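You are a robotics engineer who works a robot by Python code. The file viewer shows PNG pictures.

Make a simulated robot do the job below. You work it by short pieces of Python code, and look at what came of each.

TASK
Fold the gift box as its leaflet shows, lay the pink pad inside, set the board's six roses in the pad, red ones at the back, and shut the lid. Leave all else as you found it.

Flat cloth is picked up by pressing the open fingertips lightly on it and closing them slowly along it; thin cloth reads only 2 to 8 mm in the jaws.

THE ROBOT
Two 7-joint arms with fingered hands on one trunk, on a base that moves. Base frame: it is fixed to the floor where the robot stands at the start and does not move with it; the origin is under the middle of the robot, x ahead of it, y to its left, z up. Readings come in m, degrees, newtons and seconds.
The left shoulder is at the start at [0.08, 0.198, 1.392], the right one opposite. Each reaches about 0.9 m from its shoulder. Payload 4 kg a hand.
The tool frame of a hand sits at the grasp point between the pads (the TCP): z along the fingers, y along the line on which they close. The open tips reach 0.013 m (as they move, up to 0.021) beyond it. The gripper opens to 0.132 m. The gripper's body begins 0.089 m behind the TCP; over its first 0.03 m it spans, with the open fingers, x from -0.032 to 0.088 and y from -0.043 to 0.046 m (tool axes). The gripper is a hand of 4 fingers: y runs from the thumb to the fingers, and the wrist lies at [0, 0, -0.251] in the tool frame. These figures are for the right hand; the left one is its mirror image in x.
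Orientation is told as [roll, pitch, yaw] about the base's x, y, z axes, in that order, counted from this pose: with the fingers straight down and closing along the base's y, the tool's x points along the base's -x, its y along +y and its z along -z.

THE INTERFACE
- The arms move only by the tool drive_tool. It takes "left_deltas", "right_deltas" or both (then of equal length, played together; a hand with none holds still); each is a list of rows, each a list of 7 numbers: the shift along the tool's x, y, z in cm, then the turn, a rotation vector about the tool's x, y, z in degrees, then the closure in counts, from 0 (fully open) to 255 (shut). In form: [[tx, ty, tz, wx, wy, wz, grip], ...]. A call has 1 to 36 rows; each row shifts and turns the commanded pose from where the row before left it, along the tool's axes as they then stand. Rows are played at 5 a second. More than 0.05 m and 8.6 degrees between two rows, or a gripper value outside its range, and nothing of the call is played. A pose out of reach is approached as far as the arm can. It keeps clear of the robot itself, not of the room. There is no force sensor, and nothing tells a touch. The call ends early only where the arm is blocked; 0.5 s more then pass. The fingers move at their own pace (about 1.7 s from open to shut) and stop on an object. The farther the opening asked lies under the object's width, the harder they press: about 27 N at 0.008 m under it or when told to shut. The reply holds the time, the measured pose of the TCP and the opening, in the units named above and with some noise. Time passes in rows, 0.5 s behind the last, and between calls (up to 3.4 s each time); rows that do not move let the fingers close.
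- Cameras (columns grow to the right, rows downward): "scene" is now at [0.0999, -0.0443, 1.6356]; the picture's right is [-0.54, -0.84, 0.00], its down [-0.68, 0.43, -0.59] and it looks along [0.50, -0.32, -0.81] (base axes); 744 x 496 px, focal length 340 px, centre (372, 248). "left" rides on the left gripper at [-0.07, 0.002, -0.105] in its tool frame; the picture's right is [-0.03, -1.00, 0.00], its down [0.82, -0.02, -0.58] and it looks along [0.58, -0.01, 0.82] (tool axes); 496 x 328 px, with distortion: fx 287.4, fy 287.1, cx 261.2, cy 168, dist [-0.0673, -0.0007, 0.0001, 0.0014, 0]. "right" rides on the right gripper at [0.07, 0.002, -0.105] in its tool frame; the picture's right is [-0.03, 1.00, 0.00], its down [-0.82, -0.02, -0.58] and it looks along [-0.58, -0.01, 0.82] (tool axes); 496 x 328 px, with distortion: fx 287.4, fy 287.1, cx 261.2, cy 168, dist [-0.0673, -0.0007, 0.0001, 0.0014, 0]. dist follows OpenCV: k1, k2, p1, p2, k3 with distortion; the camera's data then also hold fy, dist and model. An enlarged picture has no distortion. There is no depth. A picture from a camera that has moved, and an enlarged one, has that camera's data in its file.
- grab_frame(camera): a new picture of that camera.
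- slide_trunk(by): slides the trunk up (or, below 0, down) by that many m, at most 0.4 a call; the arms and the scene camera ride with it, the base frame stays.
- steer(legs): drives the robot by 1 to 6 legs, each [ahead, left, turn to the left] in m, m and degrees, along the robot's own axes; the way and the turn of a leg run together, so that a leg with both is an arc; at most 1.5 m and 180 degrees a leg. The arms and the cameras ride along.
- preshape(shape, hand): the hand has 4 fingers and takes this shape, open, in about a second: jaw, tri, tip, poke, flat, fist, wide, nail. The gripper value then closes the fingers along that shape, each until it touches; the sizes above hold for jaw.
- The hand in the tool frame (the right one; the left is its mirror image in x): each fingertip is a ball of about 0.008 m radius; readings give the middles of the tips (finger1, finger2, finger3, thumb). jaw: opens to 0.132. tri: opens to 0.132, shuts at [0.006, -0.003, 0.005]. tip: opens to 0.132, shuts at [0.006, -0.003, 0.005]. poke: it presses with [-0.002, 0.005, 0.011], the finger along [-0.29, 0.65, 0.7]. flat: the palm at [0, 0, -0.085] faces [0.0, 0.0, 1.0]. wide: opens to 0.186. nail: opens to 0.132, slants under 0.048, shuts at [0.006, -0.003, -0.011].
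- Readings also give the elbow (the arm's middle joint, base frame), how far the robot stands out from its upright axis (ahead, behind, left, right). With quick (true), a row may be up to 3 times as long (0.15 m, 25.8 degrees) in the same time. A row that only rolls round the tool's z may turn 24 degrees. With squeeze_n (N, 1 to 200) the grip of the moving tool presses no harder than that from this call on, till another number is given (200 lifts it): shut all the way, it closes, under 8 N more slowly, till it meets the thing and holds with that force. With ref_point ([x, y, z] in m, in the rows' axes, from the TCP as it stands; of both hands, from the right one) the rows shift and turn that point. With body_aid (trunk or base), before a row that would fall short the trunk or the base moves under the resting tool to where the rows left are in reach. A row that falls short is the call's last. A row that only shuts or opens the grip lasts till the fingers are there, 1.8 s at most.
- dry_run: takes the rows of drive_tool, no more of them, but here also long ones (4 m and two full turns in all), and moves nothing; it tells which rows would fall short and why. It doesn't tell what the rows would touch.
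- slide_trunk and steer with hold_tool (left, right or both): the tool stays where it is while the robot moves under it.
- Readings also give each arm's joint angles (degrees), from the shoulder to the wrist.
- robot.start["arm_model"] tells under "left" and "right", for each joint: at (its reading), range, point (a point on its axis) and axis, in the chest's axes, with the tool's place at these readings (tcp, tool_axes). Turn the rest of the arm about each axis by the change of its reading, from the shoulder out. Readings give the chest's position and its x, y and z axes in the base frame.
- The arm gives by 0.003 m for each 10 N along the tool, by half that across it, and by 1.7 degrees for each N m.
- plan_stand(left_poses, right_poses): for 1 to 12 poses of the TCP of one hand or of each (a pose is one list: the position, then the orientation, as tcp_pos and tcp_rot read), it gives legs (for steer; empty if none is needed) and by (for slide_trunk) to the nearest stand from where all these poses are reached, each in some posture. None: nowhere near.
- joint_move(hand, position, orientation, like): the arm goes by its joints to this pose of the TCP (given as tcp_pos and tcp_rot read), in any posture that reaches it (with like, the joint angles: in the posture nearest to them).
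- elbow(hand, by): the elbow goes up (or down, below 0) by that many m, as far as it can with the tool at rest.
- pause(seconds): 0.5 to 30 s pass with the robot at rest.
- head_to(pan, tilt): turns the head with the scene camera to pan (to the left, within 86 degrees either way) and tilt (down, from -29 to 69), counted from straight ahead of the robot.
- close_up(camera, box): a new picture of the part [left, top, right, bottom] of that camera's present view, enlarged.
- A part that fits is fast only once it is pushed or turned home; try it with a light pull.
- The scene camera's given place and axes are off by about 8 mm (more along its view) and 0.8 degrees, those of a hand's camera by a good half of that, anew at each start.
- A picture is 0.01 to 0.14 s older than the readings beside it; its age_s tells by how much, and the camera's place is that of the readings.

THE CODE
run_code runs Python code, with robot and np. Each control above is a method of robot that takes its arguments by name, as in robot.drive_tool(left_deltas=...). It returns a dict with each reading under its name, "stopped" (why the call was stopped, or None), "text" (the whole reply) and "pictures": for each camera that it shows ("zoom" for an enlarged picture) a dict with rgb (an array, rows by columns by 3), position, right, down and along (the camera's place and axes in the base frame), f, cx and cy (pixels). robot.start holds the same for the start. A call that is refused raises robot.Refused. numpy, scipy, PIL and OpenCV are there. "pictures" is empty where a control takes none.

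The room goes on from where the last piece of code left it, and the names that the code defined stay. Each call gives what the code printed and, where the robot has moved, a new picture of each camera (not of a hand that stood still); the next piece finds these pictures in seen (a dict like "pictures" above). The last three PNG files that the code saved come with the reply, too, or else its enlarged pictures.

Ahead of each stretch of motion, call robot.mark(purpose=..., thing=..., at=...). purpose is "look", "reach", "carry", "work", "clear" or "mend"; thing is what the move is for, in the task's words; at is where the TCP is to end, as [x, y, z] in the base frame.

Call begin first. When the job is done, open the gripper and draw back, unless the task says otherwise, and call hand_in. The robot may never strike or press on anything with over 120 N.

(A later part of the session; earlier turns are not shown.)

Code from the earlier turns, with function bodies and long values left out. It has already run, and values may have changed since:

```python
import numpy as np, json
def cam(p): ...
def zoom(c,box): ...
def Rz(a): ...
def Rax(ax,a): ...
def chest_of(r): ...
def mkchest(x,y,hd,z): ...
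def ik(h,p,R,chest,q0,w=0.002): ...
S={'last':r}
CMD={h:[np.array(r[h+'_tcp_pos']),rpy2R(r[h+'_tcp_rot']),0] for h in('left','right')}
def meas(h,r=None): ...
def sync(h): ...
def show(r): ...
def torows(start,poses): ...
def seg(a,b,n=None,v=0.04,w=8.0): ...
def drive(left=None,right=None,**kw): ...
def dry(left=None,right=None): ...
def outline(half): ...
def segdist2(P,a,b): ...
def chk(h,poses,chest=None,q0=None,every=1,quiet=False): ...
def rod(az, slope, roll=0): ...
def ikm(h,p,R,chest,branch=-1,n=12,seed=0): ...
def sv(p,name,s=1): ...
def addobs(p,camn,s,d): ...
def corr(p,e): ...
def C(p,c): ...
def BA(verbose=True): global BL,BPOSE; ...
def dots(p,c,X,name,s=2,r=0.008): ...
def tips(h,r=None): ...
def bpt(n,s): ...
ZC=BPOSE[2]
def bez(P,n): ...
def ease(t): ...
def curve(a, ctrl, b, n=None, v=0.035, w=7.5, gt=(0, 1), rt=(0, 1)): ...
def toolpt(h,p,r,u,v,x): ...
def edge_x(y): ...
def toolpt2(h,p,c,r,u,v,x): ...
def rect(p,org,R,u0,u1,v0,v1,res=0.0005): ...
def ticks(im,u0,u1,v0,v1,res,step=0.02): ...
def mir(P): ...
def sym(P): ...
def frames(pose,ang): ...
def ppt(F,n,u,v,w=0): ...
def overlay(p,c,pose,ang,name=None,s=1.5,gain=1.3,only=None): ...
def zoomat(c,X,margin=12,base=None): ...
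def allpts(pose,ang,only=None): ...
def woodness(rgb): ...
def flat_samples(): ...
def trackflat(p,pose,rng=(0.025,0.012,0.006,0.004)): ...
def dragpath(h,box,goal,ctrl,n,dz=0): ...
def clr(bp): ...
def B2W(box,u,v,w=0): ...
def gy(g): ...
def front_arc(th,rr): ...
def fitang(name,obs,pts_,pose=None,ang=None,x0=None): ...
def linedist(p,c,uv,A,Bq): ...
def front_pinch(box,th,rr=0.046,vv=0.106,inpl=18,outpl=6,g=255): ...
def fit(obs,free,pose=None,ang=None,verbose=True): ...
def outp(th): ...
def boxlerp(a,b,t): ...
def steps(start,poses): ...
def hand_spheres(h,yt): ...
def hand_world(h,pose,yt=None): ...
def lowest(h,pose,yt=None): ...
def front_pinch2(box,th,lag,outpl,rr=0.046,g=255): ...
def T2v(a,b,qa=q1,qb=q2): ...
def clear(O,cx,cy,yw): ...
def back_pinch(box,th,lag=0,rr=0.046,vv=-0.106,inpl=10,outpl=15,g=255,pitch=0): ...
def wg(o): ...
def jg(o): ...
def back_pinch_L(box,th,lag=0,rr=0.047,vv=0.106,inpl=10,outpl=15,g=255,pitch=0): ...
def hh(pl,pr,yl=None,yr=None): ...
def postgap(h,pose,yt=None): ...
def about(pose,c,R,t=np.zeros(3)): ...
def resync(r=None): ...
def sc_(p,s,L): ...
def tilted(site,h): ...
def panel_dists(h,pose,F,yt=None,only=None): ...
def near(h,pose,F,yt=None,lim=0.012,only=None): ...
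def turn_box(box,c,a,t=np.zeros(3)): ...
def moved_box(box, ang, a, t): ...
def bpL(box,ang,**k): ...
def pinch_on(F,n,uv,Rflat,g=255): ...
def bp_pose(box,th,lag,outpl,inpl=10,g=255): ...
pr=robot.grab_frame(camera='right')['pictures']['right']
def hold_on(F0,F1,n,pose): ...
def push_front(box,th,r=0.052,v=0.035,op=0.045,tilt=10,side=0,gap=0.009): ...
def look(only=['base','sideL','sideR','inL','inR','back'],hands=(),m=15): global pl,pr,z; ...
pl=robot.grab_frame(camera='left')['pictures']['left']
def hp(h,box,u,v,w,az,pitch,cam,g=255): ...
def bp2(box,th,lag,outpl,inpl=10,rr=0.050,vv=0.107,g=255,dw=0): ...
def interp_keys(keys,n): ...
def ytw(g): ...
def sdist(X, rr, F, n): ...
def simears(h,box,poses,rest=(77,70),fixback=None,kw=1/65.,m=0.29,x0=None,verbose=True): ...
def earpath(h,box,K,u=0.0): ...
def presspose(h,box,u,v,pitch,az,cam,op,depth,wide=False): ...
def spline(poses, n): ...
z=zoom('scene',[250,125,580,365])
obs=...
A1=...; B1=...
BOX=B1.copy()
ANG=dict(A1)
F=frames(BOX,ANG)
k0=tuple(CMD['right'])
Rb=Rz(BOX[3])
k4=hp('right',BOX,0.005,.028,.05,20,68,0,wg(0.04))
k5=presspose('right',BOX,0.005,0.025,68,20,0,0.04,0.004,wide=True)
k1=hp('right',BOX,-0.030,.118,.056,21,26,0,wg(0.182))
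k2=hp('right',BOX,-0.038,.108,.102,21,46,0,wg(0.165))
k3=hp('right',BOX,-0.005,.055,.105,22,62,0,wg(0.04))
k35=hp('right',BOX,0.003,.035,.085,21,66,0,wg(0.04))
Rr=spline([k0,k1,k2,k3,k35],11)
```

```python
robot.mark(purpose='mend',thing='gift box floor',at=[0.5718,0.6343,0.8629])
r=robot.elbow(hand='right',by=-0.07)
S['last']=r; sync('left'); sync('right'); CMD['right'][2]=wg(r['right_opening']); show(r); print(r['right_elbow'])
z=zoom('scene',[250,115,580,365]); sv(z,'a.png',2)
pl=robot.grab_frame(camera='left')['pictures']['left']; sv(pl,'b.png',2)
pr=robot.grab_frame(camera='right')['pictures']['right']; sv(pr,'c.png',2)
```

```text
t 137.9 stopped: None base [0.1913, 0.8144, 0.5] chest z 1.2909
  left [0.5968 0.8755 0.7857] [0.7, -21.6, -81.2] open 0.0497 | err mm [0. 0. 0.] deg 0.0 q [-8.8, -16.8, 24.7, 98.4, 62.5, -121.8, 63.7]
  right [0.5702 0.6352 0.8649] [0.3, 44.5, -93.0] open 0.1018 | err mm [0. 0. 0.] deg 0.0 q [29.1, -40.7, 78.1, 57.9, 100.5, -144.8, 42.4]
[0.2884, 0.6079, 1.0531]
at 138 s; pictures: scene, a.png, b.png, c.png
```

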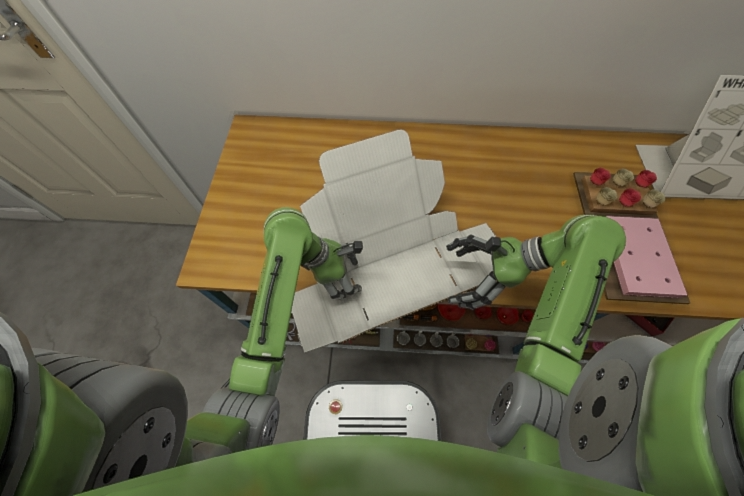

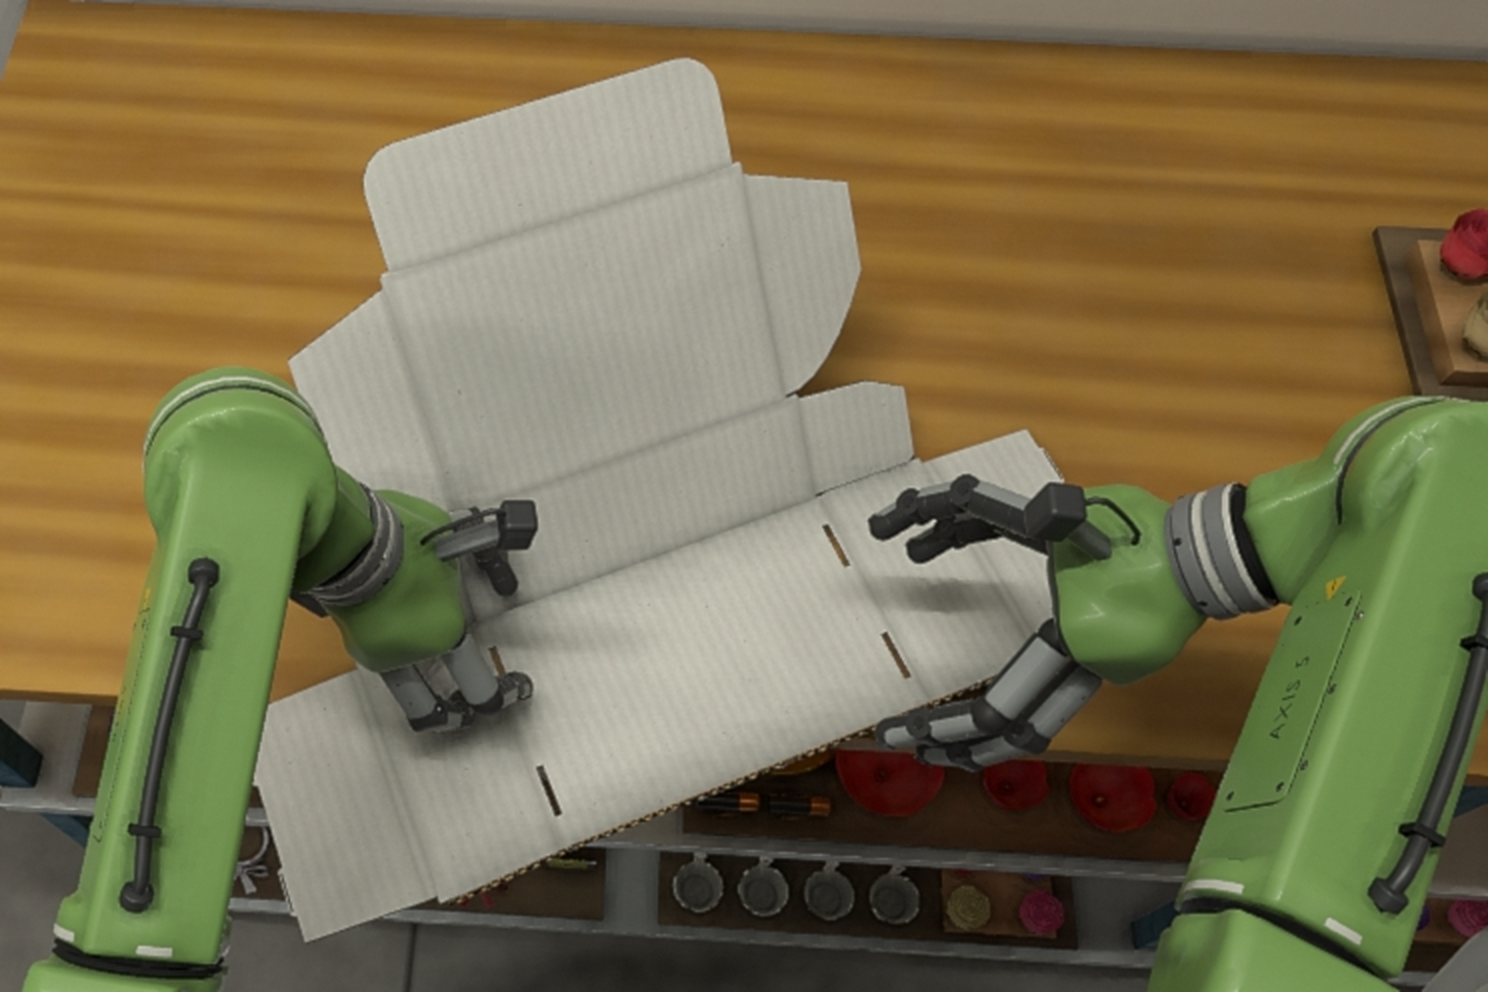

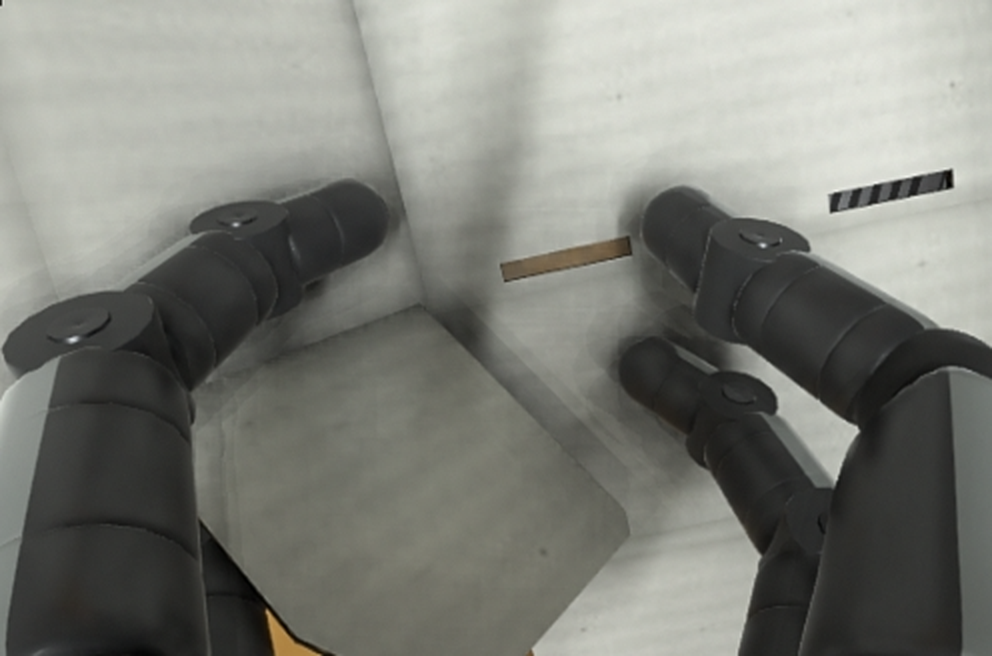

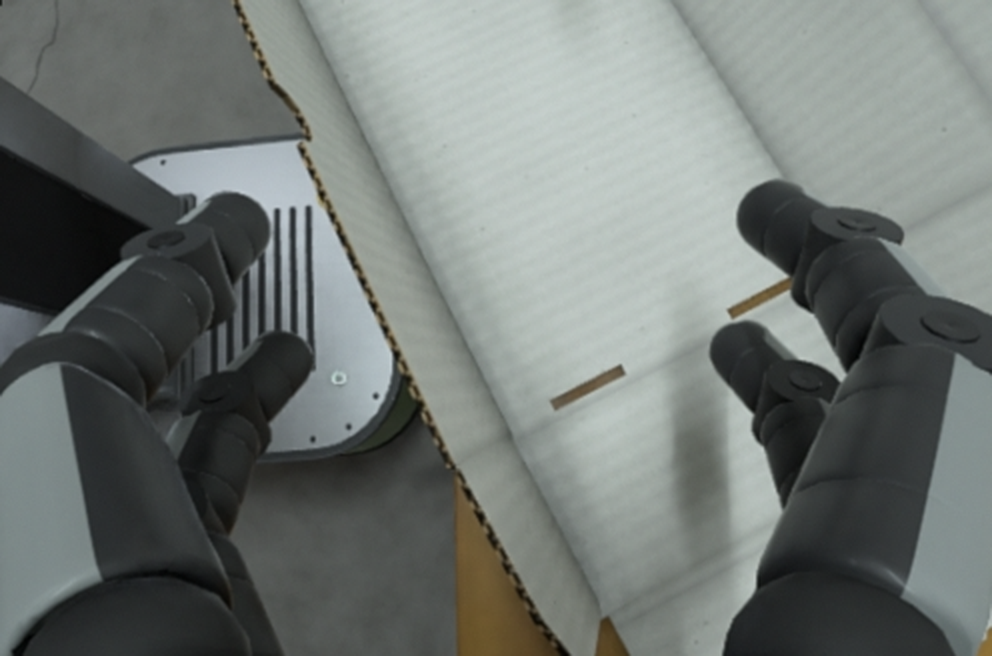

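```python
obs=sc_(z,2,[((305,942),'inL',(-0.0703,0.2705)),((1027,430),'inR',(0.0703,-0.2705)),((549,790),'base',(-0.0405,0.114)),((835,545),'base',(0.0405,-0.114)),((895,655),'base',(-0.0405,-0.114)),
 ((288,361),'wingL',(0.2695,0.173)),((847,182),'wingR',(0.2695,-0.173)),((740,162),'lid',(0.298,-0.11)),((381,275),'lid',(0.298,0.11)),
 ((904,386),'earBR',(0.131,-0.189)),((866,381),'earBR',(0.144,-0.1645)),((650,819),'front',(-0.149,0.118),(-0.149,-0.118)),((850,738),'front',(-0.149,0.118),(-0.149,-0.118))])
obs+=[(pl,'left',(423/2,305/2),'back',(0.079,0.117)),(pl,'left',(630/2,535/2),'earBL',(0.083,0.189)),(pl,'left',(535/2,650/2),'earBL',(0.083,0.189),(0.131,0.189)),(pr,'right',(588/2,387/2),'base',(-0.0405,-0.114)),(pr,'right',(520/2,590/2),'earFR',(-0.144,-0.1645),(-0.147,-0.117)),(pr,'right',(350/2,250/2),'front',(-0.149,0.118),(-0.149,-0.118))]
B1,A1=fit(obs,['x','y','z','yaw','roll','pitch','back','earBL','earBR','front','earFR'],[0.585,0.745,ZC,21,0,0],ANG)
BOX=B1.copy(); BOX[4:]=0; BOX[2]=ZC; ANG=dict(A1); F=frames(BOX,ANG); Rb=Rz(BOX[3])
k0=tuple(CMD['right']); print(Rb.T@(k0[0]-BOX[:3]))
k1=hp('right',BOX,-0.02,.075,.104,20,46,0,wg(0.06))
k2=hp('right',BOX,0.003,.04,.092,16,52,0,wg(0.04))
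k4=hp('right',BOX,0.005,.028,.05,14,64,0,wg(0.04))
k5=presspose('right',BOX,0.005,0.025,68,14,0,0.04,0.005,wide=True)
Rr=spline([k0,k1,k2,k4],6)+seg(k4,k5,n=2)
steps(CMD['right'],Rr); o=chk('right',Rr)
for p in Rr:
    print(np.round(Rb.T@(p[0]-BOX[:3]),3),int(p[2]),near('right',p,F,yt=ytw(p[2]),lim=0.015),near('right',p,frames(BOX,dict(ANG,back=92)),yt=ytw(p[2]),lim=0.015,only=['back','lid','wingR']),hh(CMD['left'],p,None,ytw(p[2])))
```

```text
{'x': np.float64(592.4), 'y': np.float64(744.2), 'z': np.float64(763.1), 'yaw': np.float64(22.5), 'roll': np.float64(0.3), 'pitch': np.float64(-0.5), 'back': np.float64(50.0), 'earBL': np.float64(45.6), 'earBR': np.float64(2.9), 'front': np.float64(77.7), 'earFR': np.float64(2.4)} res mm [-0.   1.3 -1.8 -0.1 -0.2  1.   0.   0.2  0.1  0.4 -0.1 -0.9 -0.2 -1.3  1.2  0.5 -0.4  0.5 -0.   0.6  0.1 -0.9  1.   0.8  1.8 -0.5  0.1  0.1 -0.8 -1.6  0.3 -0.  -1.9]
[-0.0623 -0.0922  0.103 ]
max step cm 2.9 deg 4.8
0 [0.593 0.652 0.866] q [  24  -35   76   54  100 -143   43] e 0.0mm 0.0 post 0.993 dq 6 elbow [0.31 0.6  1.05] wr [0.59 0.48 1.05]
1 [0.604 0.672 0.866] q [  19  -31   75   53   98 -142   43] e 0.0mm 0.0 post 1.022 dq 5 elbow [0.32 0.6  1.05] wr [0.61 0.5  1.05]
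2 [0.61  0.701 0.859] q [  13  -30   72   56   92 -137   43] e 0.0mm 0.0 post 1.062 dq 7 elbow [0.32 0.61 1.05] wr [0.62 0.54 1.05]
3 [0.611 0.712 0.848] q [   9  -30   70   58   86 -134   43] e 0.0mm 0.0 post 1.083 dq 6 elbow [0.32 0.61 1.04] wr [0.63 0.57 1.05]
4 [0.61  0.718 0.832] q [   5  -30   68   61   79 -131   42] e 0.0mm 0.0 post 1.095 dq 7 elbow [0.32 0.61 1.04] wr [0.63 0.59 1.05]
5 [0.608 0.72  0.812] q [   2  -29   65   63   72 -127   40] e 0.0mm 0.0 post 1.103 dq 7 elbow [0.32 0.62 1.03] wr [0.62 0.61 1.04]
6 [0.607 0.722 0.794] q [   0  -28   62   63   67 -124   38] e 0.0mm 0.0 post 1.105 dq 4 elbow [0.32 0.62 1.02] wr [0.62 0.62 1.02]
7 [0.607 0.723 0.776] q [  -1  -27   59   64   63 -120   37] e 0.0mm 0.0 post 1.106 dq 4 elbow [0.31 0.62 1.02] wr [0.62 0.63 1.01]
[-0.035 -0.085  0.104] 147 {'front': (11, (-18, -47, 5))} {} 0.1598
[-0.017 -0.071  0.104] 176 {} {} 0.1387
[-0.001 -0.047  0.097] 192 {} {} 0.1134
[ 0.005 -0.036  0.086] 200 {} {'lid': (14, (18, 44, -47))} 0.1055
[ 0.006 -0.031  0.07 ] 200 {} {'lid': (12, (18, 44, -47))} 0.0935
[ 0.005 -0.028  0.05 ] 200 {} {'lid': (13, (18, 44, -47))} 0.0746
[ 0.005 -0.026  0.032] 200 {'base': (12, (-18, -28, 4))} {'back': (15, (18, 44, -47)), 'lid': (13, (18, 44, -47))} 0.0657
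[ 0.005 -0.025  0.014] 200 {'base': (-5, (-18, -28, 4))} {'back': (13, (18, 44, -47)), 'lid': (14, (18, 44, -47))} 0.0599
at 138 s; pictures: none, as the robot has not moved
```

```python
robot.mark(purpose='reach',thing='gift box floor',at=[float(x) for x in k5[0]])
r=drive(None,Rr)
look(only=None,hands=['right'])
print(r['right_fingertips'],'\n',tips('right'))
```

```text
t 140.3 stopped: None base [0.1913, 0.8144, 0.5] chest z 1.2902
  left [0.5949 0.8762 0.7841] [0.7, -21.7, -81.5] open 0.0497 | err mm [-1.9  0.7 -1.6] deg 0.3 q [-8.8, -16.6, 24.5, 98.2, 62.5, -121.7, 63.4]
  right [0.6098 0.7236 0.7831] [0.3, 21.7, -81.5] open 0.0418 | err mm [3.2 0.6 6.8] deg 0.4 q [-1.7, -27.8, 61.1, 62.4, 63.1, -120.5, 37.5]
[[0.018, 0.0276, 0.0052], [-0.0187, 0.0261, 0.0039], [-0.0182, -0.0286, 0.0041], [0.0188, -0.0276, 0.0042]] 
 [[0.6344 0.7461 0.7851]
 [0.638  0.7117 0.7727]
 [0.5838 0.7042 0.7724]
 [0.5797 0.7384 0.786 ]]
at 140 s; pictures: scene, right, a.png, c.png
```

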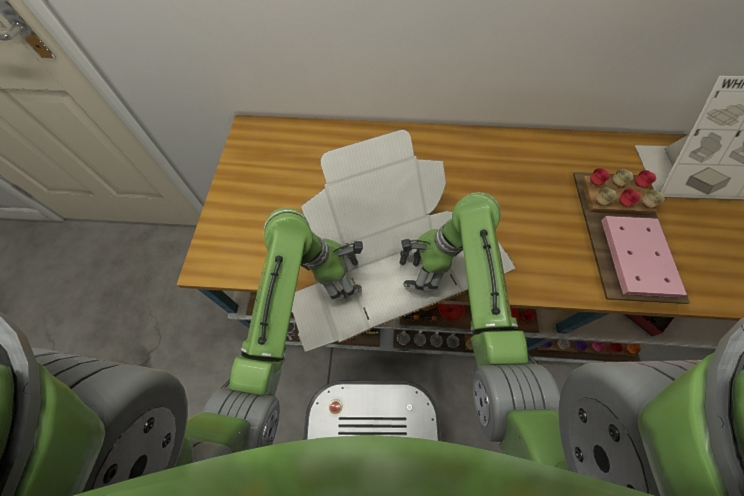

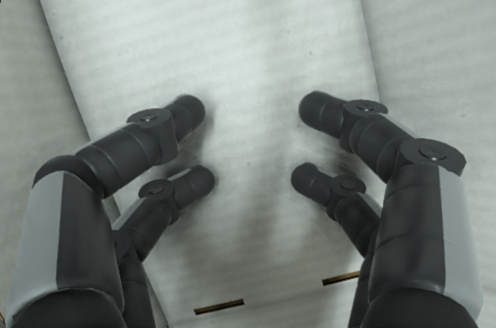

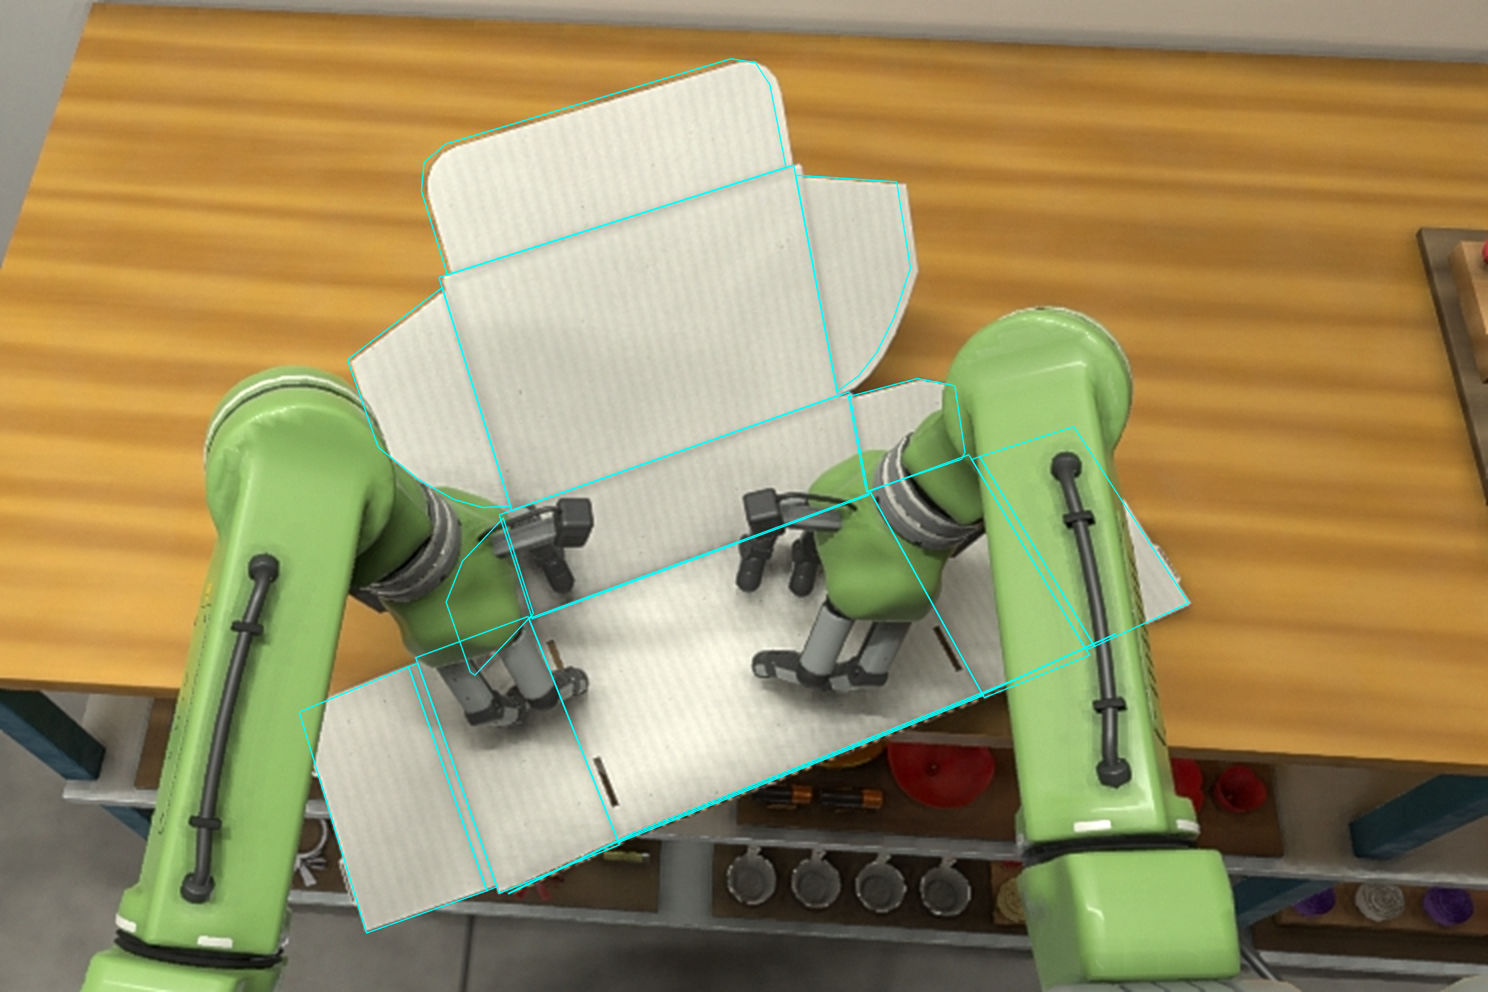

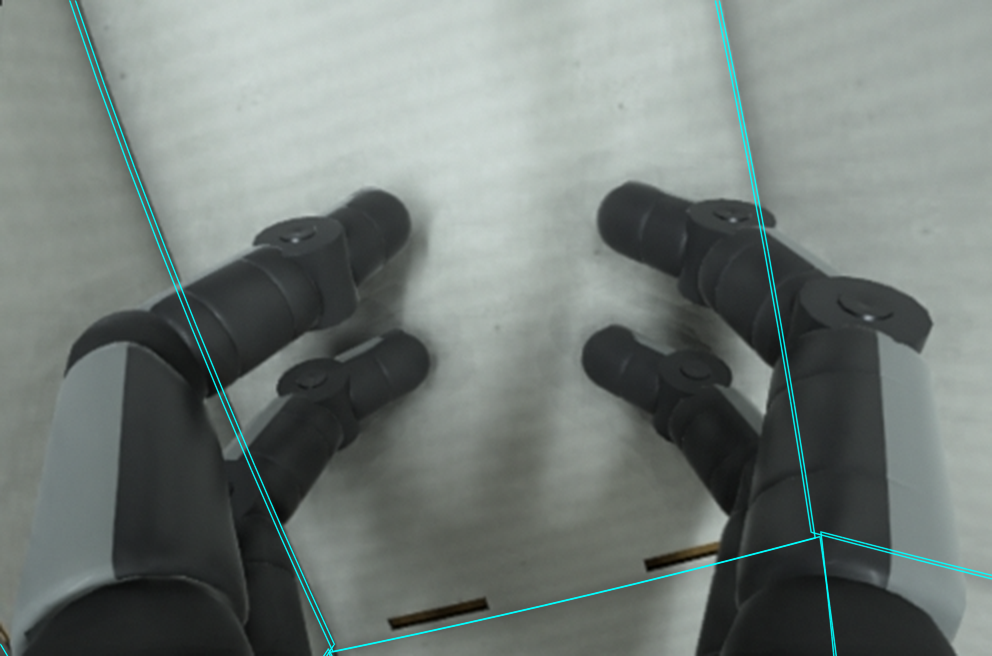

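```python
BOX[:]=[0.592,0.743,ZC,22.2,0,0]; Rb=Rz(BOX[3]); F=frames(BOX,ANG)
k0=tuple(CMD['left']); print(Rb.T@(k0[0]-BOX[:3]),(tips('left')-BOX[:3])@Rb)
k1=(k0[0]+Rb@np.array([0.0,0.012,0.04]),k0[1],k0[2])
k2=(k0[0]+Rb@np.array([-0.012,0.04,0.085]),Rb@Rax([1,0,0],-8)@Rb.T@k0[1],k0[2])
k3=hp('left',BOX,0.005,.215,.085,-4,42,0,jg(0.09))
k4=hp('left',BOX,-0.012,.225,.042,0,22,0,jg(0.125))
L=spline([k0,k1,k2,k3,k4],11)
steps(CMD['left'],L); o=chk('left',L,every=2)
for p in L:
    print(np.round(Rb.T@(p[0]-BOX[:3]),3),[near('left',p,frames(BOX,dict(ANG,back=b,earBL=e)),lim=0.004) for b,e in((50,45),(68,25))])
d=dry(L)
```

```text
[0.0545 0.1209 0.0238] [[0.0802 0.0963 0.0231]
 [0.088  0.1287 0.0107]
 [0.0251 0.1443 0.0102]
 [0.0167 0.1108 0.0244]]
max step cm 3.2 deg 5.4
0 [0.594 0.883 0.814] q [  -8  -18   29  100   67 -129   69] e 0.0mm 0.0 post 1.391 dq 7 elbow [0.28 1.01 0.97] wr [0.58 0.97 1.05]
2 [0.575 0.904 0.868] q [   0  -27   38  105   82 -139   72] e 0.0mm 0.0 post 1.409 dq 8 elbow [0.26 1.01 0.98] wr [0.55 1.02 1.09]
4 [0.545 0.927 0.865] q [  14  -33   35  110   90 -136   63] e 0.0mm 0.0 post 1.427 dq 7 elbow [0.22 1.   0.98] wr [0.5  1.07 1.06]
6 [0.517 0.944 0.849] q [  28  -37   31  110   99 -135   53] e 0.0mm 0.0 post 1.439 dq 7 elbow [0.19 0.97 0.99] wr [0.46 1.12 1.02]
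8 [0.503 0.946 0.829] q [  38  -37   26  104  108 -137   44] e 0.0mm 0.0 post 1.440 dq 5 elbow [0.19 0.95 0.98] wr [0.43 1.14 0.96]
10 [0.496 0.947 0.804] q [  46  -33   21   94  117 -140   36] e 0.0mm 0.0 post 1.440 dq 6 elbow [0.2  0.95 0.98] wr [0.41 1.16 0.9 ]
[0.055 0.128 0.052] [{'earBL': (-11, (18, 38, -17))}, {'back': (4, (-18, 38, -17)), 'lid': (4, (-18, 38, -17)), 'earBL': (-6, (18, 33, -3)), 'wingL': (-4, (18, 45, -47))}]
[0.053 0.14  0.08 ] [{'earBL': (-7, (18, 33, -3))}, {'earBL': (-7, (18, 31, 5))}]
[0.045 0.155 0.106] [{}, {}]
[0.037 0.171 0.108] [{}, {}]
[0.026 0.188 0.103] [{}, {}]
[0.015 0.204 0.095] [{}, {}]
[0.006 0.214 0.087] [{}, {}]
[-0.     0.218  0.078] [{}, {}]
[-0.006  0.222  0.067] [{}, {}]
[-0.01   0.224  0.055] [{}, {}]
[-0.012  0.225  0.042] [{}, {}]
every row is in reach
left fingertips at the last pose, as now bent (base frame): [[0.531, 0.949, 0.816], [0.526, 0.962, 0.783], [0.464, 0.938, 0.783], [0.47, 0.925, 0.818]]
at 140 s; pictures: scene
```

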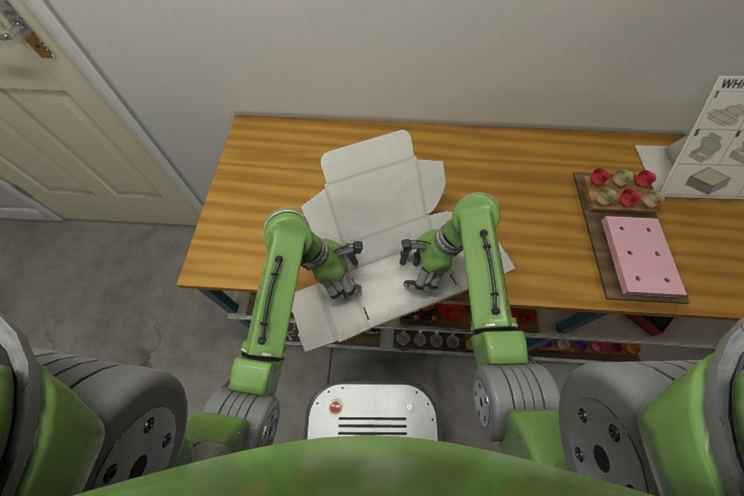

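```python
def guard(q): return np.sin(np.radians(-q[1]))*np.sin(np.radians(q[0]))
KL=[k2,k3,k4,hp('left',BOX,0,.085,.04,0,18,0),hp('left',BOX,0,.29,.06,0,20,45),hp('left',BOX,-.01,.27,-.015,0,10,90),hp('left',BOX,0,.23,.10,0,15,90),hp('left',BOX,0,.13,.125,0,25,90),hp('left',BOX,0,.10,.11,0,50,90),hp('left',BOX,0,.10,.07,0,70,90),hp('left',BOX,0,.117,.03,0,90,90)]
for (x,y,hd,zc) in[(0.191,0.814,0.5,1.29),(0.11,0.814,0.5,1.29),(0.08,0.80,0.5,1.29),(0.10,0.76,8,1.29),(0.08,0.80,0.5,1.26)]:
    ch=mkchest(x,y,hd,zc); q=np.array(S['last']['left_joint angles']); t=[]
    for p in KL:
        q,ep,er=ik('left',p[0],p[1],ch,q); t.append('%d/%d g%.2f w%d%s'%(q[0],q[1],guard(q),q[5],' E%.0f'%(ep*1000) if ep>0.001 else ''))
    qr,ep,er=ik('right',CMD['right'][0],CMD['right'][1],ch,S['last']['right_joint angles'])
    print((x,y,hd,zc),' | '.join(t),'|| right',np.round(qr),round(ep,4))
```

```text
(0.191, 0.814, 0.5, 1.29) 2/-28 g0.02 w-138 | 29/-38 g0.30 w-135 | 46/-34 g0.41 w-140 | 7/-31 g0.07 w-87 | 59/-44 g0.61 w-162 | 59/-22 g0.33 w-156 | 48/-44 g0.53 w-149 | 17/-49 g0.23 w-105 | -7/-47 g-0.10 w-102 | -21/-40 g-0.24 w-114 | -30/-31 g-0.27 w-128 || right [  -1.  -28.   60.   62.   63. -120.   36.] 0.0
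(0.11, 0.814, 0.5, 1.29) 1/-12 g0.01 w-136 | 21/-23 g0.15 w-128 | 33/-21 g0.20 w-122 | 5/-16 g0.03 w-85 | 45/-17 g0.22 w-144 | 45/-3 g0.05 w-134 | 35/-19 g0.20 w-130 | 12/-22 g0.08 w-104 | -5/-18 g-0.03 w-112 | -16/-12 g-0.06 w-124 | -24/-4 g-0.03 w-136 || right [  -1.   -6.   51.   48.   61. -117.   34.] 0.0
(0.08, 0.8, 0.5, 1.29) 3/-5 g0.01 w-136 | 21/-17 g0.11 w-128 | 32/-15 g0.14 w-121 | 7/-10 g0.02 w-87 | 43/-10 g0.13 w-140 | 43/3 g-0.04 w-131 | 34/-13 g0.13 w-128 | 13/-15 g0.06 w-106 | -2/-12 g-0.01 w-114 | -13/-6 g-0.03 w-125 | -21/1 g0.01 w-135 || right [  -3.    2.   46.   44.   60. -114.   33.] 0.0
(0.1, 0.76, 8, 1.29) 0/-4 g0.00 w-139 | 18/-14 g0.08 w-133 | 29/-11 g0.10 w-126 | 5/-8 g0.01 w-94 | 39/-6 g0.07 w-145 | 38/9 g-0.10 w-134 | 30/-9 g0.09 w-134 | 11/-13 g0.05 w-112 | -5/-11 g-0.02 w-118 | -16/-6 g-0.03 w-127 | -24/0 g0.01 w-135 || right [   1.  -10.   53.   50.   60. -115.   38.] 0.0
(0.08, 0.8, 0.5, 1.26) 3/-8 g0.01 w-142 | 21/-20 g0.13 w-133 | 32/-19 g0.18 w-123 | 7/-14 g0.03 w-89 | 43/-15 g0.18 w-144 | 43/-3 g0.04 w-134 | 34/-16 g0.16 w-130 | 13/-18 g0.07 w-109 | -2/-14 g-0.01 w-120 | -13/-8 g-0.03 w-131 | -21/-1 g-0.01 w-142 || right [  -3.    0.   51.   44.   63. -120.   38.] 0.0
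at 140 s; pictures: none, as the robot has not moved
```

```python
robot.mark(purpose='reach',thing='gift box left ears',at=[float(x) for x in k4[0]])
r=robot.steer(legs=[[-0.09,0,0]],hold_tool='both')
S['last']=r; show(r); print(r['right_fingertips'],'\n',tips('right'))
look(only=None)
```

```text
t 143.5 stopped: None base [0.1007, 0.8108, 0.4] chest z 1.2899
  left [0.5956 0.8768 0.785 ] [0.6, -21.6, -81.3] open 0.0497 | err mm [-1.2  1.3 -0.7] deg 0.2 q [-6.8, 0.3, 22.3, 81.1, 61.4, -119.4, 59.4]
  right [0.6084 0.7222 0.7841] [0.2, 21.6, -81.6] open 0.0412 | err mm [ 1.8 -0.8  7.8] deg 0.5 q [-1.4, -4.9, 52.4, 45.8, 60.9, -117.2, 34.5]
[[0.018, 0.0276, 0.0052], [-0.0177, 0.029, 0.0041], [-0.0181, -0.027, 0.0057], [0.0188, -0.0276, 0.0042]] 
 [[0.633  0.7446 0.786 ]
 [0.6393 0.7116 0.7739]
 [0.5839 0.7037 0.772 ]
 [0.5783 0.737  0.787 ]]
at 143 s; pictures: scene, a.png
```

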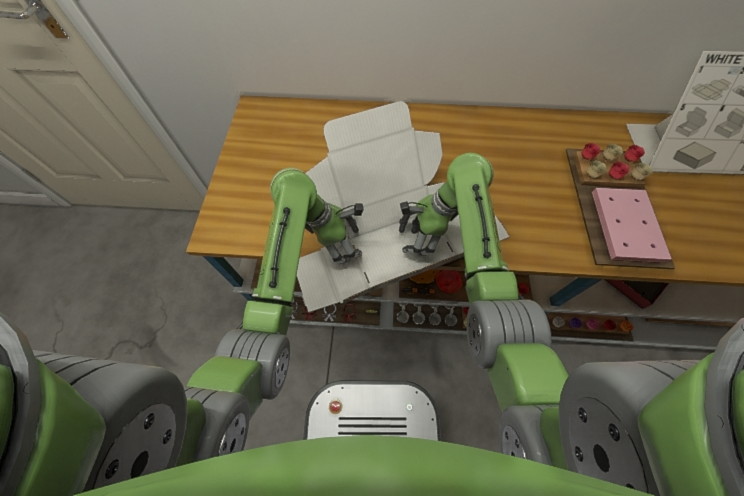

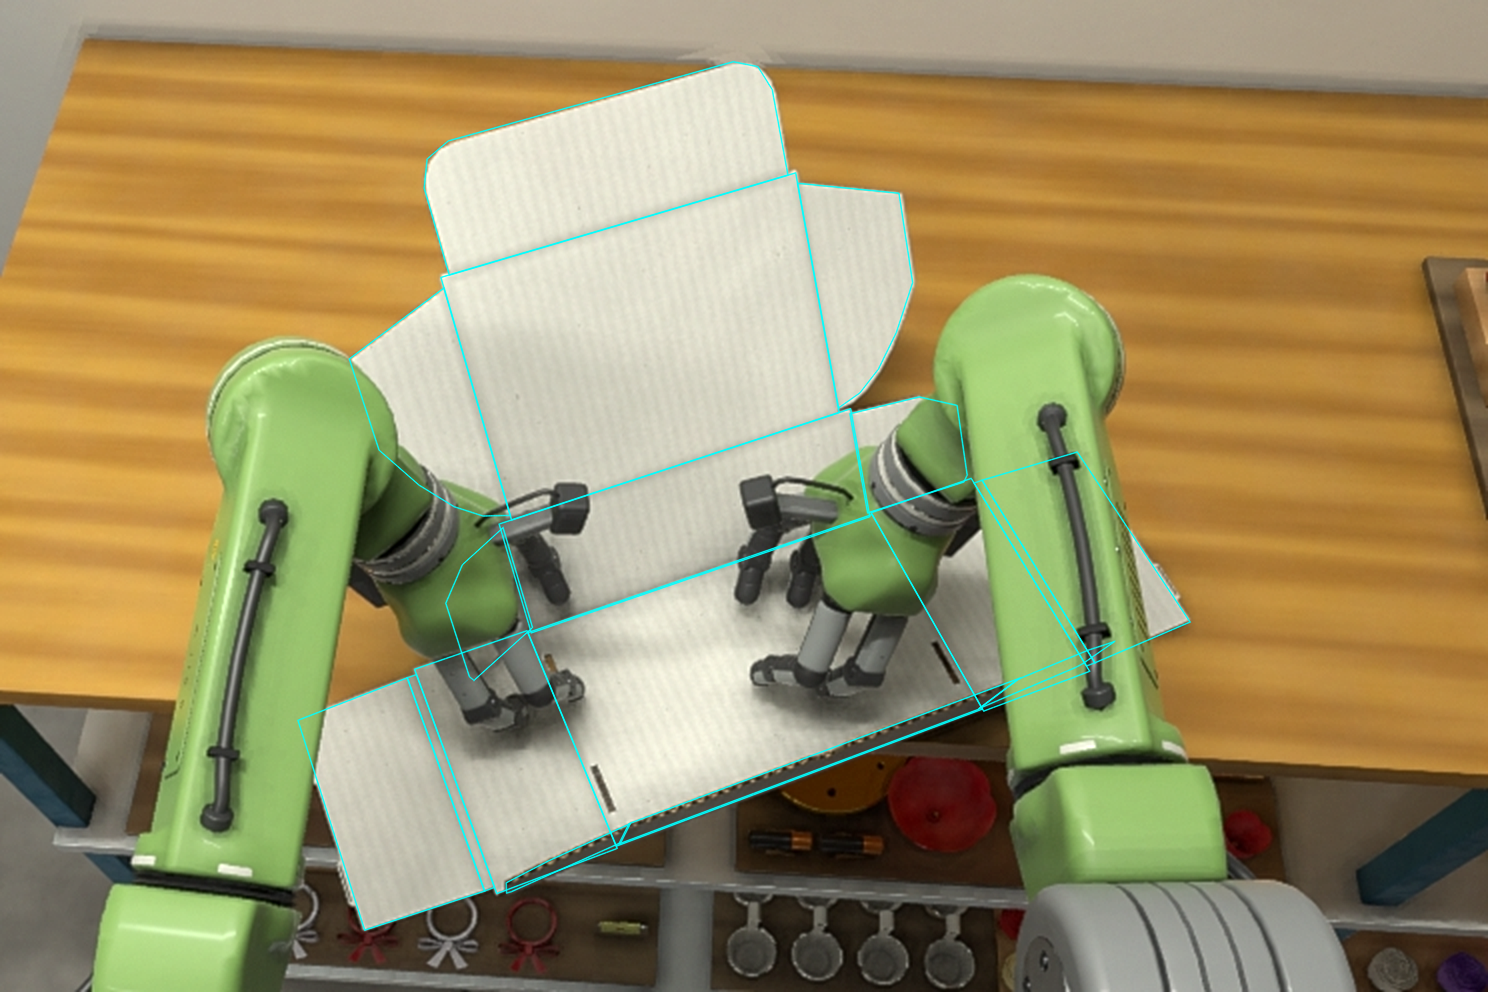

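```python
pR=(CMD['right'][0]+np.array([0,0,-0.004]),CMD['right'][1],CMD['right'][2])
L=[(k0[0]+np.array([0,0,0.004]),k0[1],k0[2])]+spline([k0,k1,k2,k3,k4],11)
robot.mark(purpose='reach',thing='gift box left ears',at=[float(x) for x in k4[0]])
r=drive(L,[pR])
ANG.update(back=68,earBL=25)
look(only=None,hands=['left'])
print(r['right_fingertips'],'\n',tips('right'))
```

```text
t 147.1 stopped: None base [0.1007, 0.8108, 0.4] chest z 1.2913
  left [0.494  0.9493 0.8019] [0.2, -68.2, -67.8] open 0.1249 | err mm [-1.9  2.5 -2. ] deg 0.3 q [33.4, -21.0, 20.5, 84.1, 108.5, -121.5, 31.4]
  right [0.6109 0.7233 0.7845] [0.1, 21.2, -81.6] open 0.0401 | err mm [ 4.3  0.3 12.2] deg 0.8 q [-1.6, -4.7, 52.5, 45.6, 60.5, -117.2, 34.8]
[[0.018, 0.0276, 0.0052], [-0.0177, 0.0254, 0.0054], [-0.0183, -0.0265, 0.0048], [0.0188, -0.0276, 0.0042]] 
 [[0.6355 0.7458 0.7862]
 [0.6382 0.7126 0.7731]
 [0.5869 0.7043 0.7734]
 [0.5808 0.7381 0.7873]]
at 147 s; pictures: scene, left, a.png, b.png
```

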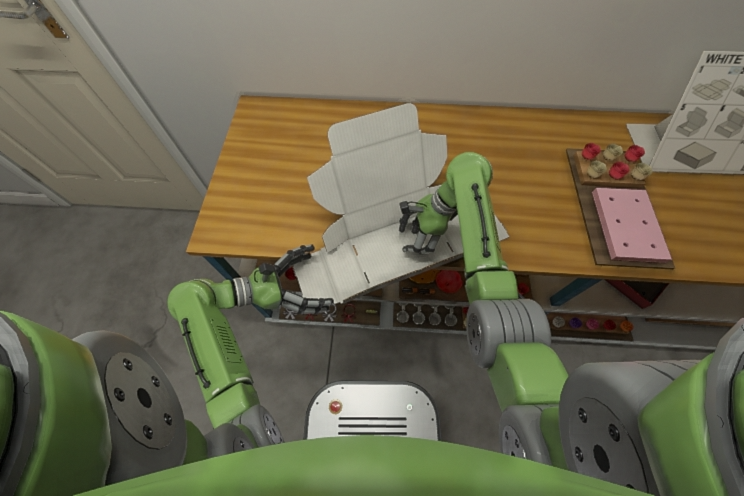

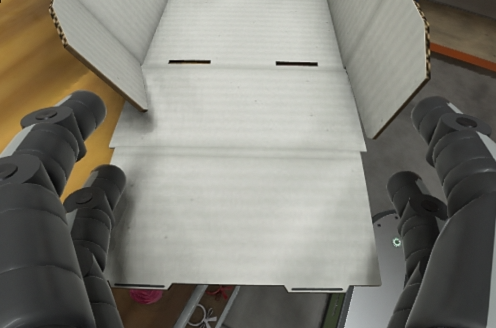

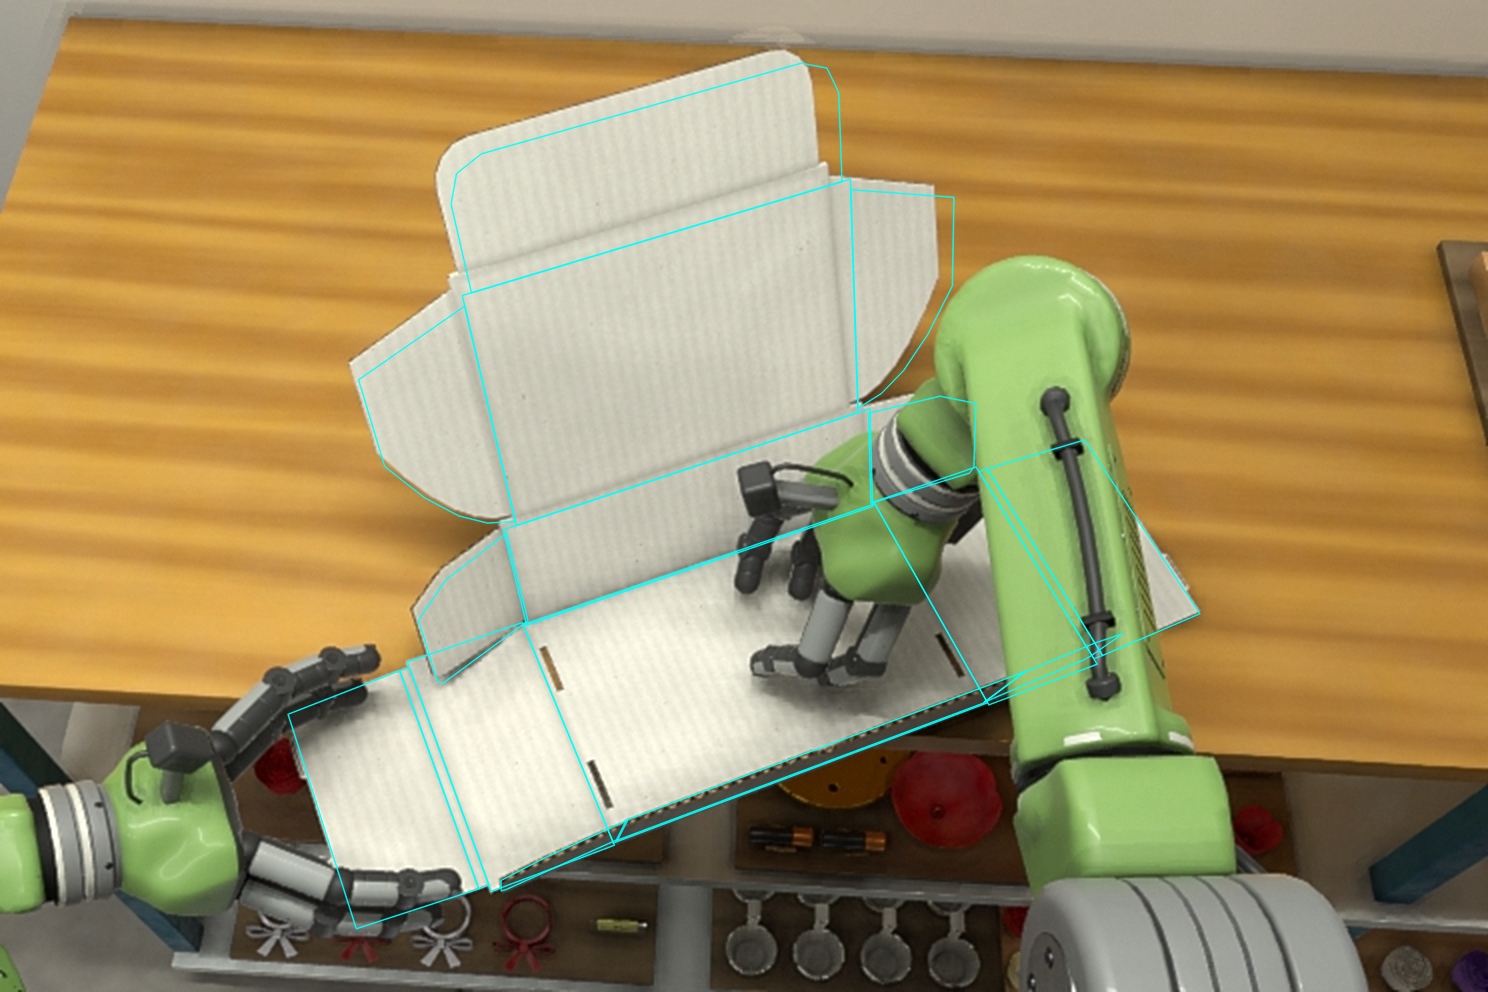

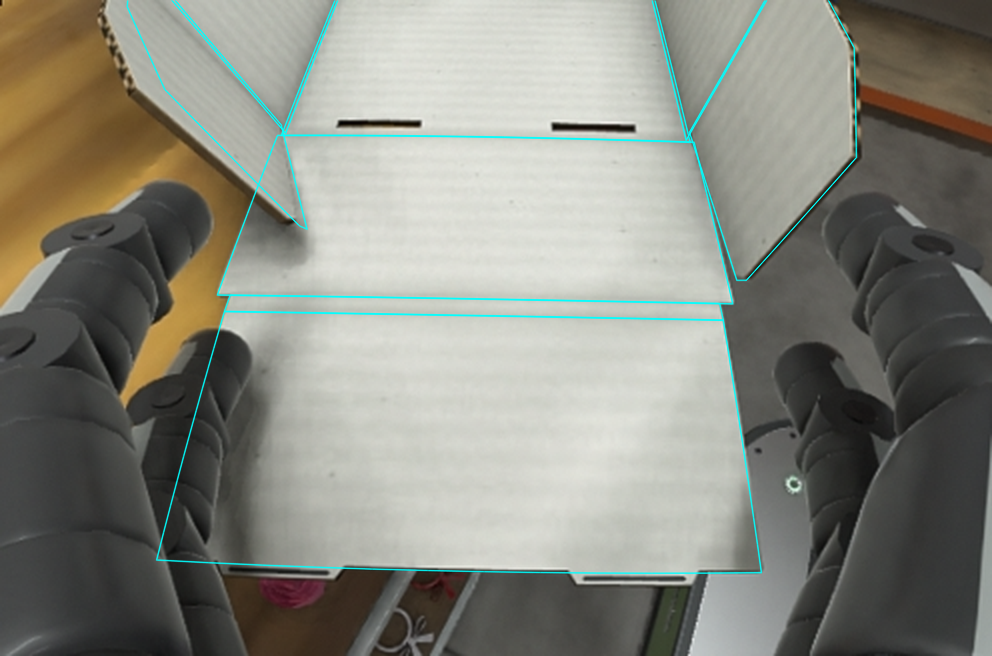

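```python
robot.mark(purpose='reach',thing='gift box left ears',at=[float(x) for x in CMD['left'][0]])
r=robot.preshape(shape='wide',hand='left'); S['last']=r; CMD['left'][2]=0; show(r)
ANG.update(back=62,earBL=23,front=77,earFL=-4)
KE=[(.195,.034,20,.186),(.172,.031,18,.186),(.168,.031,18,.16),(.170,.032,18,.13),(.166,.034,18,.10),(.157,.036,18,.07),(.144,.038,18,.05),(.13,.04,18,.045),(.115,.04,18,.05),(.10,.04,18,.06),(.09,.04,18,.075),(.084,.04,18,.09)]
P_=earpath('left',BOX,KE,u=-0.003)
o=simears('left',BOX,P_,rest=(77,62),x0=[77,62,-3,23])
o=chk('left',P_,every=3); print([hh(p,CMD['right'],ytw(p[2]),0.028) for p in P_])
```

```text
t 148.0 stopped: None base [0.1007, 0.8108, 0.4] chest z 1.2913
  left [0.4942 0.9494 0.8019] [0.2, -68.2, -67.8] open 0.1858 | err mm [-1.7  2.6 -2. ] deg 0.3 q [33.4, -21.0, 20.5, 84.1, 108.5, -121.6, 31.4]
  right [0.6114 0.7235 0.7845] [0.3, 21.2, -81.6] open 0.041 | err mm [ 4.8  0.5 12.2] deg 0.9 q [-1.6, -4.8, 52.5, 45.7, 60.5, -117.0, 34.6]
[77 62 -2 21]  earFL d8 hand[ -18 -101  -12] at(h61 r84) earBL d15 hand[-18  96 -19] at(h59 r88) low 0.013
[83 72  4 14]  earFL d1 hand[-18 -85 -32] at(h60 r79) earBL d-0 hand[-18  85 -32] at(h58 r81) low 0.009
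[84 75  8 21]  earFL d-2 hand[-18 -78 -26] at(h57 r70) earBL d-2 hand[-18  78 -26] at(h55 r71) low 0.007
[93 79 11 32]  earFL d-0 hand[-18 -72  -3] at(h51 r49) earBL d-0 hand[-18  73   5] at(h46 r44) low 0.005
[95 71 29 54]  earFL d-0 hand[-18 -58   5] at(h52 r39) earBL d-0 hand[-18  58   5] at(h41 r52) low 0.007
[89 65 58 70]  earFL d-0 hand[-18 -43   5] at(h52 r42) earBL d-0 hand[-18  43   5] at(h33 r62) low 0.009
[80 63 81 83]  earFL d-0 hand[-18 -33   5] at(h47 r51) earBL d-0 hand[-18  33   5] at(h28 r67) low 0.011
[75 61 97 95]  earFL d-0 hand[-18 -30   5] at(h44 r55) earBL d-0 hand[-18  30   5] at(h27 r69) low 0.013
[ 72  60 112 108]  earFL d-0 hand[-18 -33   5] at(h41 r56) earBL d-0 hand[-18  33   5] at(h26 r69) low 0.013
[ 69  58 126 120]  earFL d-0 hand[-18 -38   5] at(h41 r59) earBL d-0 hand[-18  38   5] at(h27 r69) low 0.013
[ 69  50 140 128]  earFL d-0 hand[ 18 -46   5] at(h11 r42) earBL d-0 hand[18 47 -2] at(h-2 r44) low 0.013
[ 62  42 151 139]  earFL d-0 hand[ 18 -53   5] at(h10 r42) earBL d-0 hand[18 54 -2] at(h-2 r42) low 0.013
0 [0.516 0.922 0.796] q [  27  -18   18   81  106 -112   27] e 0.0mm 0.0 post 1.418 dq 10 elbow [0.16 1.01 0.96] wr [0.43 1.14 0.88]
3 [0.525 0.899 0.794] q [  22  -17   17   80  105 -105   23] e 0.0mm 0.0 post 1.397 dq 1 elbow [0.16 1.01 0.96] wr [0.43 1.12 0.87]
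6 [0.535 0.875 0.8  ] q [ 17 -17  17  81 103 -99  23] e 0.0mm 0.0 post 1.374 dq 3 elbow [0.16 1.01 0.96] wr [0.44 1.1  0.88]
9 [0.551 0.834 0.802] q [  8 -16  17  80 100 -88  22] e 0.0mm 0.0 post 1.336 dq 4 elbow [0.17 1.01 0.96] wr [0.46 1.06 0.88]
11 [0.557 0.82  0.802] q [  5 -15  16  80  98 -85  21] e 0.0mm 0.0 post 1.322 dq 1 elbow [0.17 1.01 0.96] wr [0.47 1.04 0.88]
[0.2013, 0.1804, 0.1645, 0.1536, 0.1462, 0.135, 0.1217, 0.1084, 0.0938, 0.0797, 0.0714, 0.0679]
at 148 s; pictures: scene, left
```

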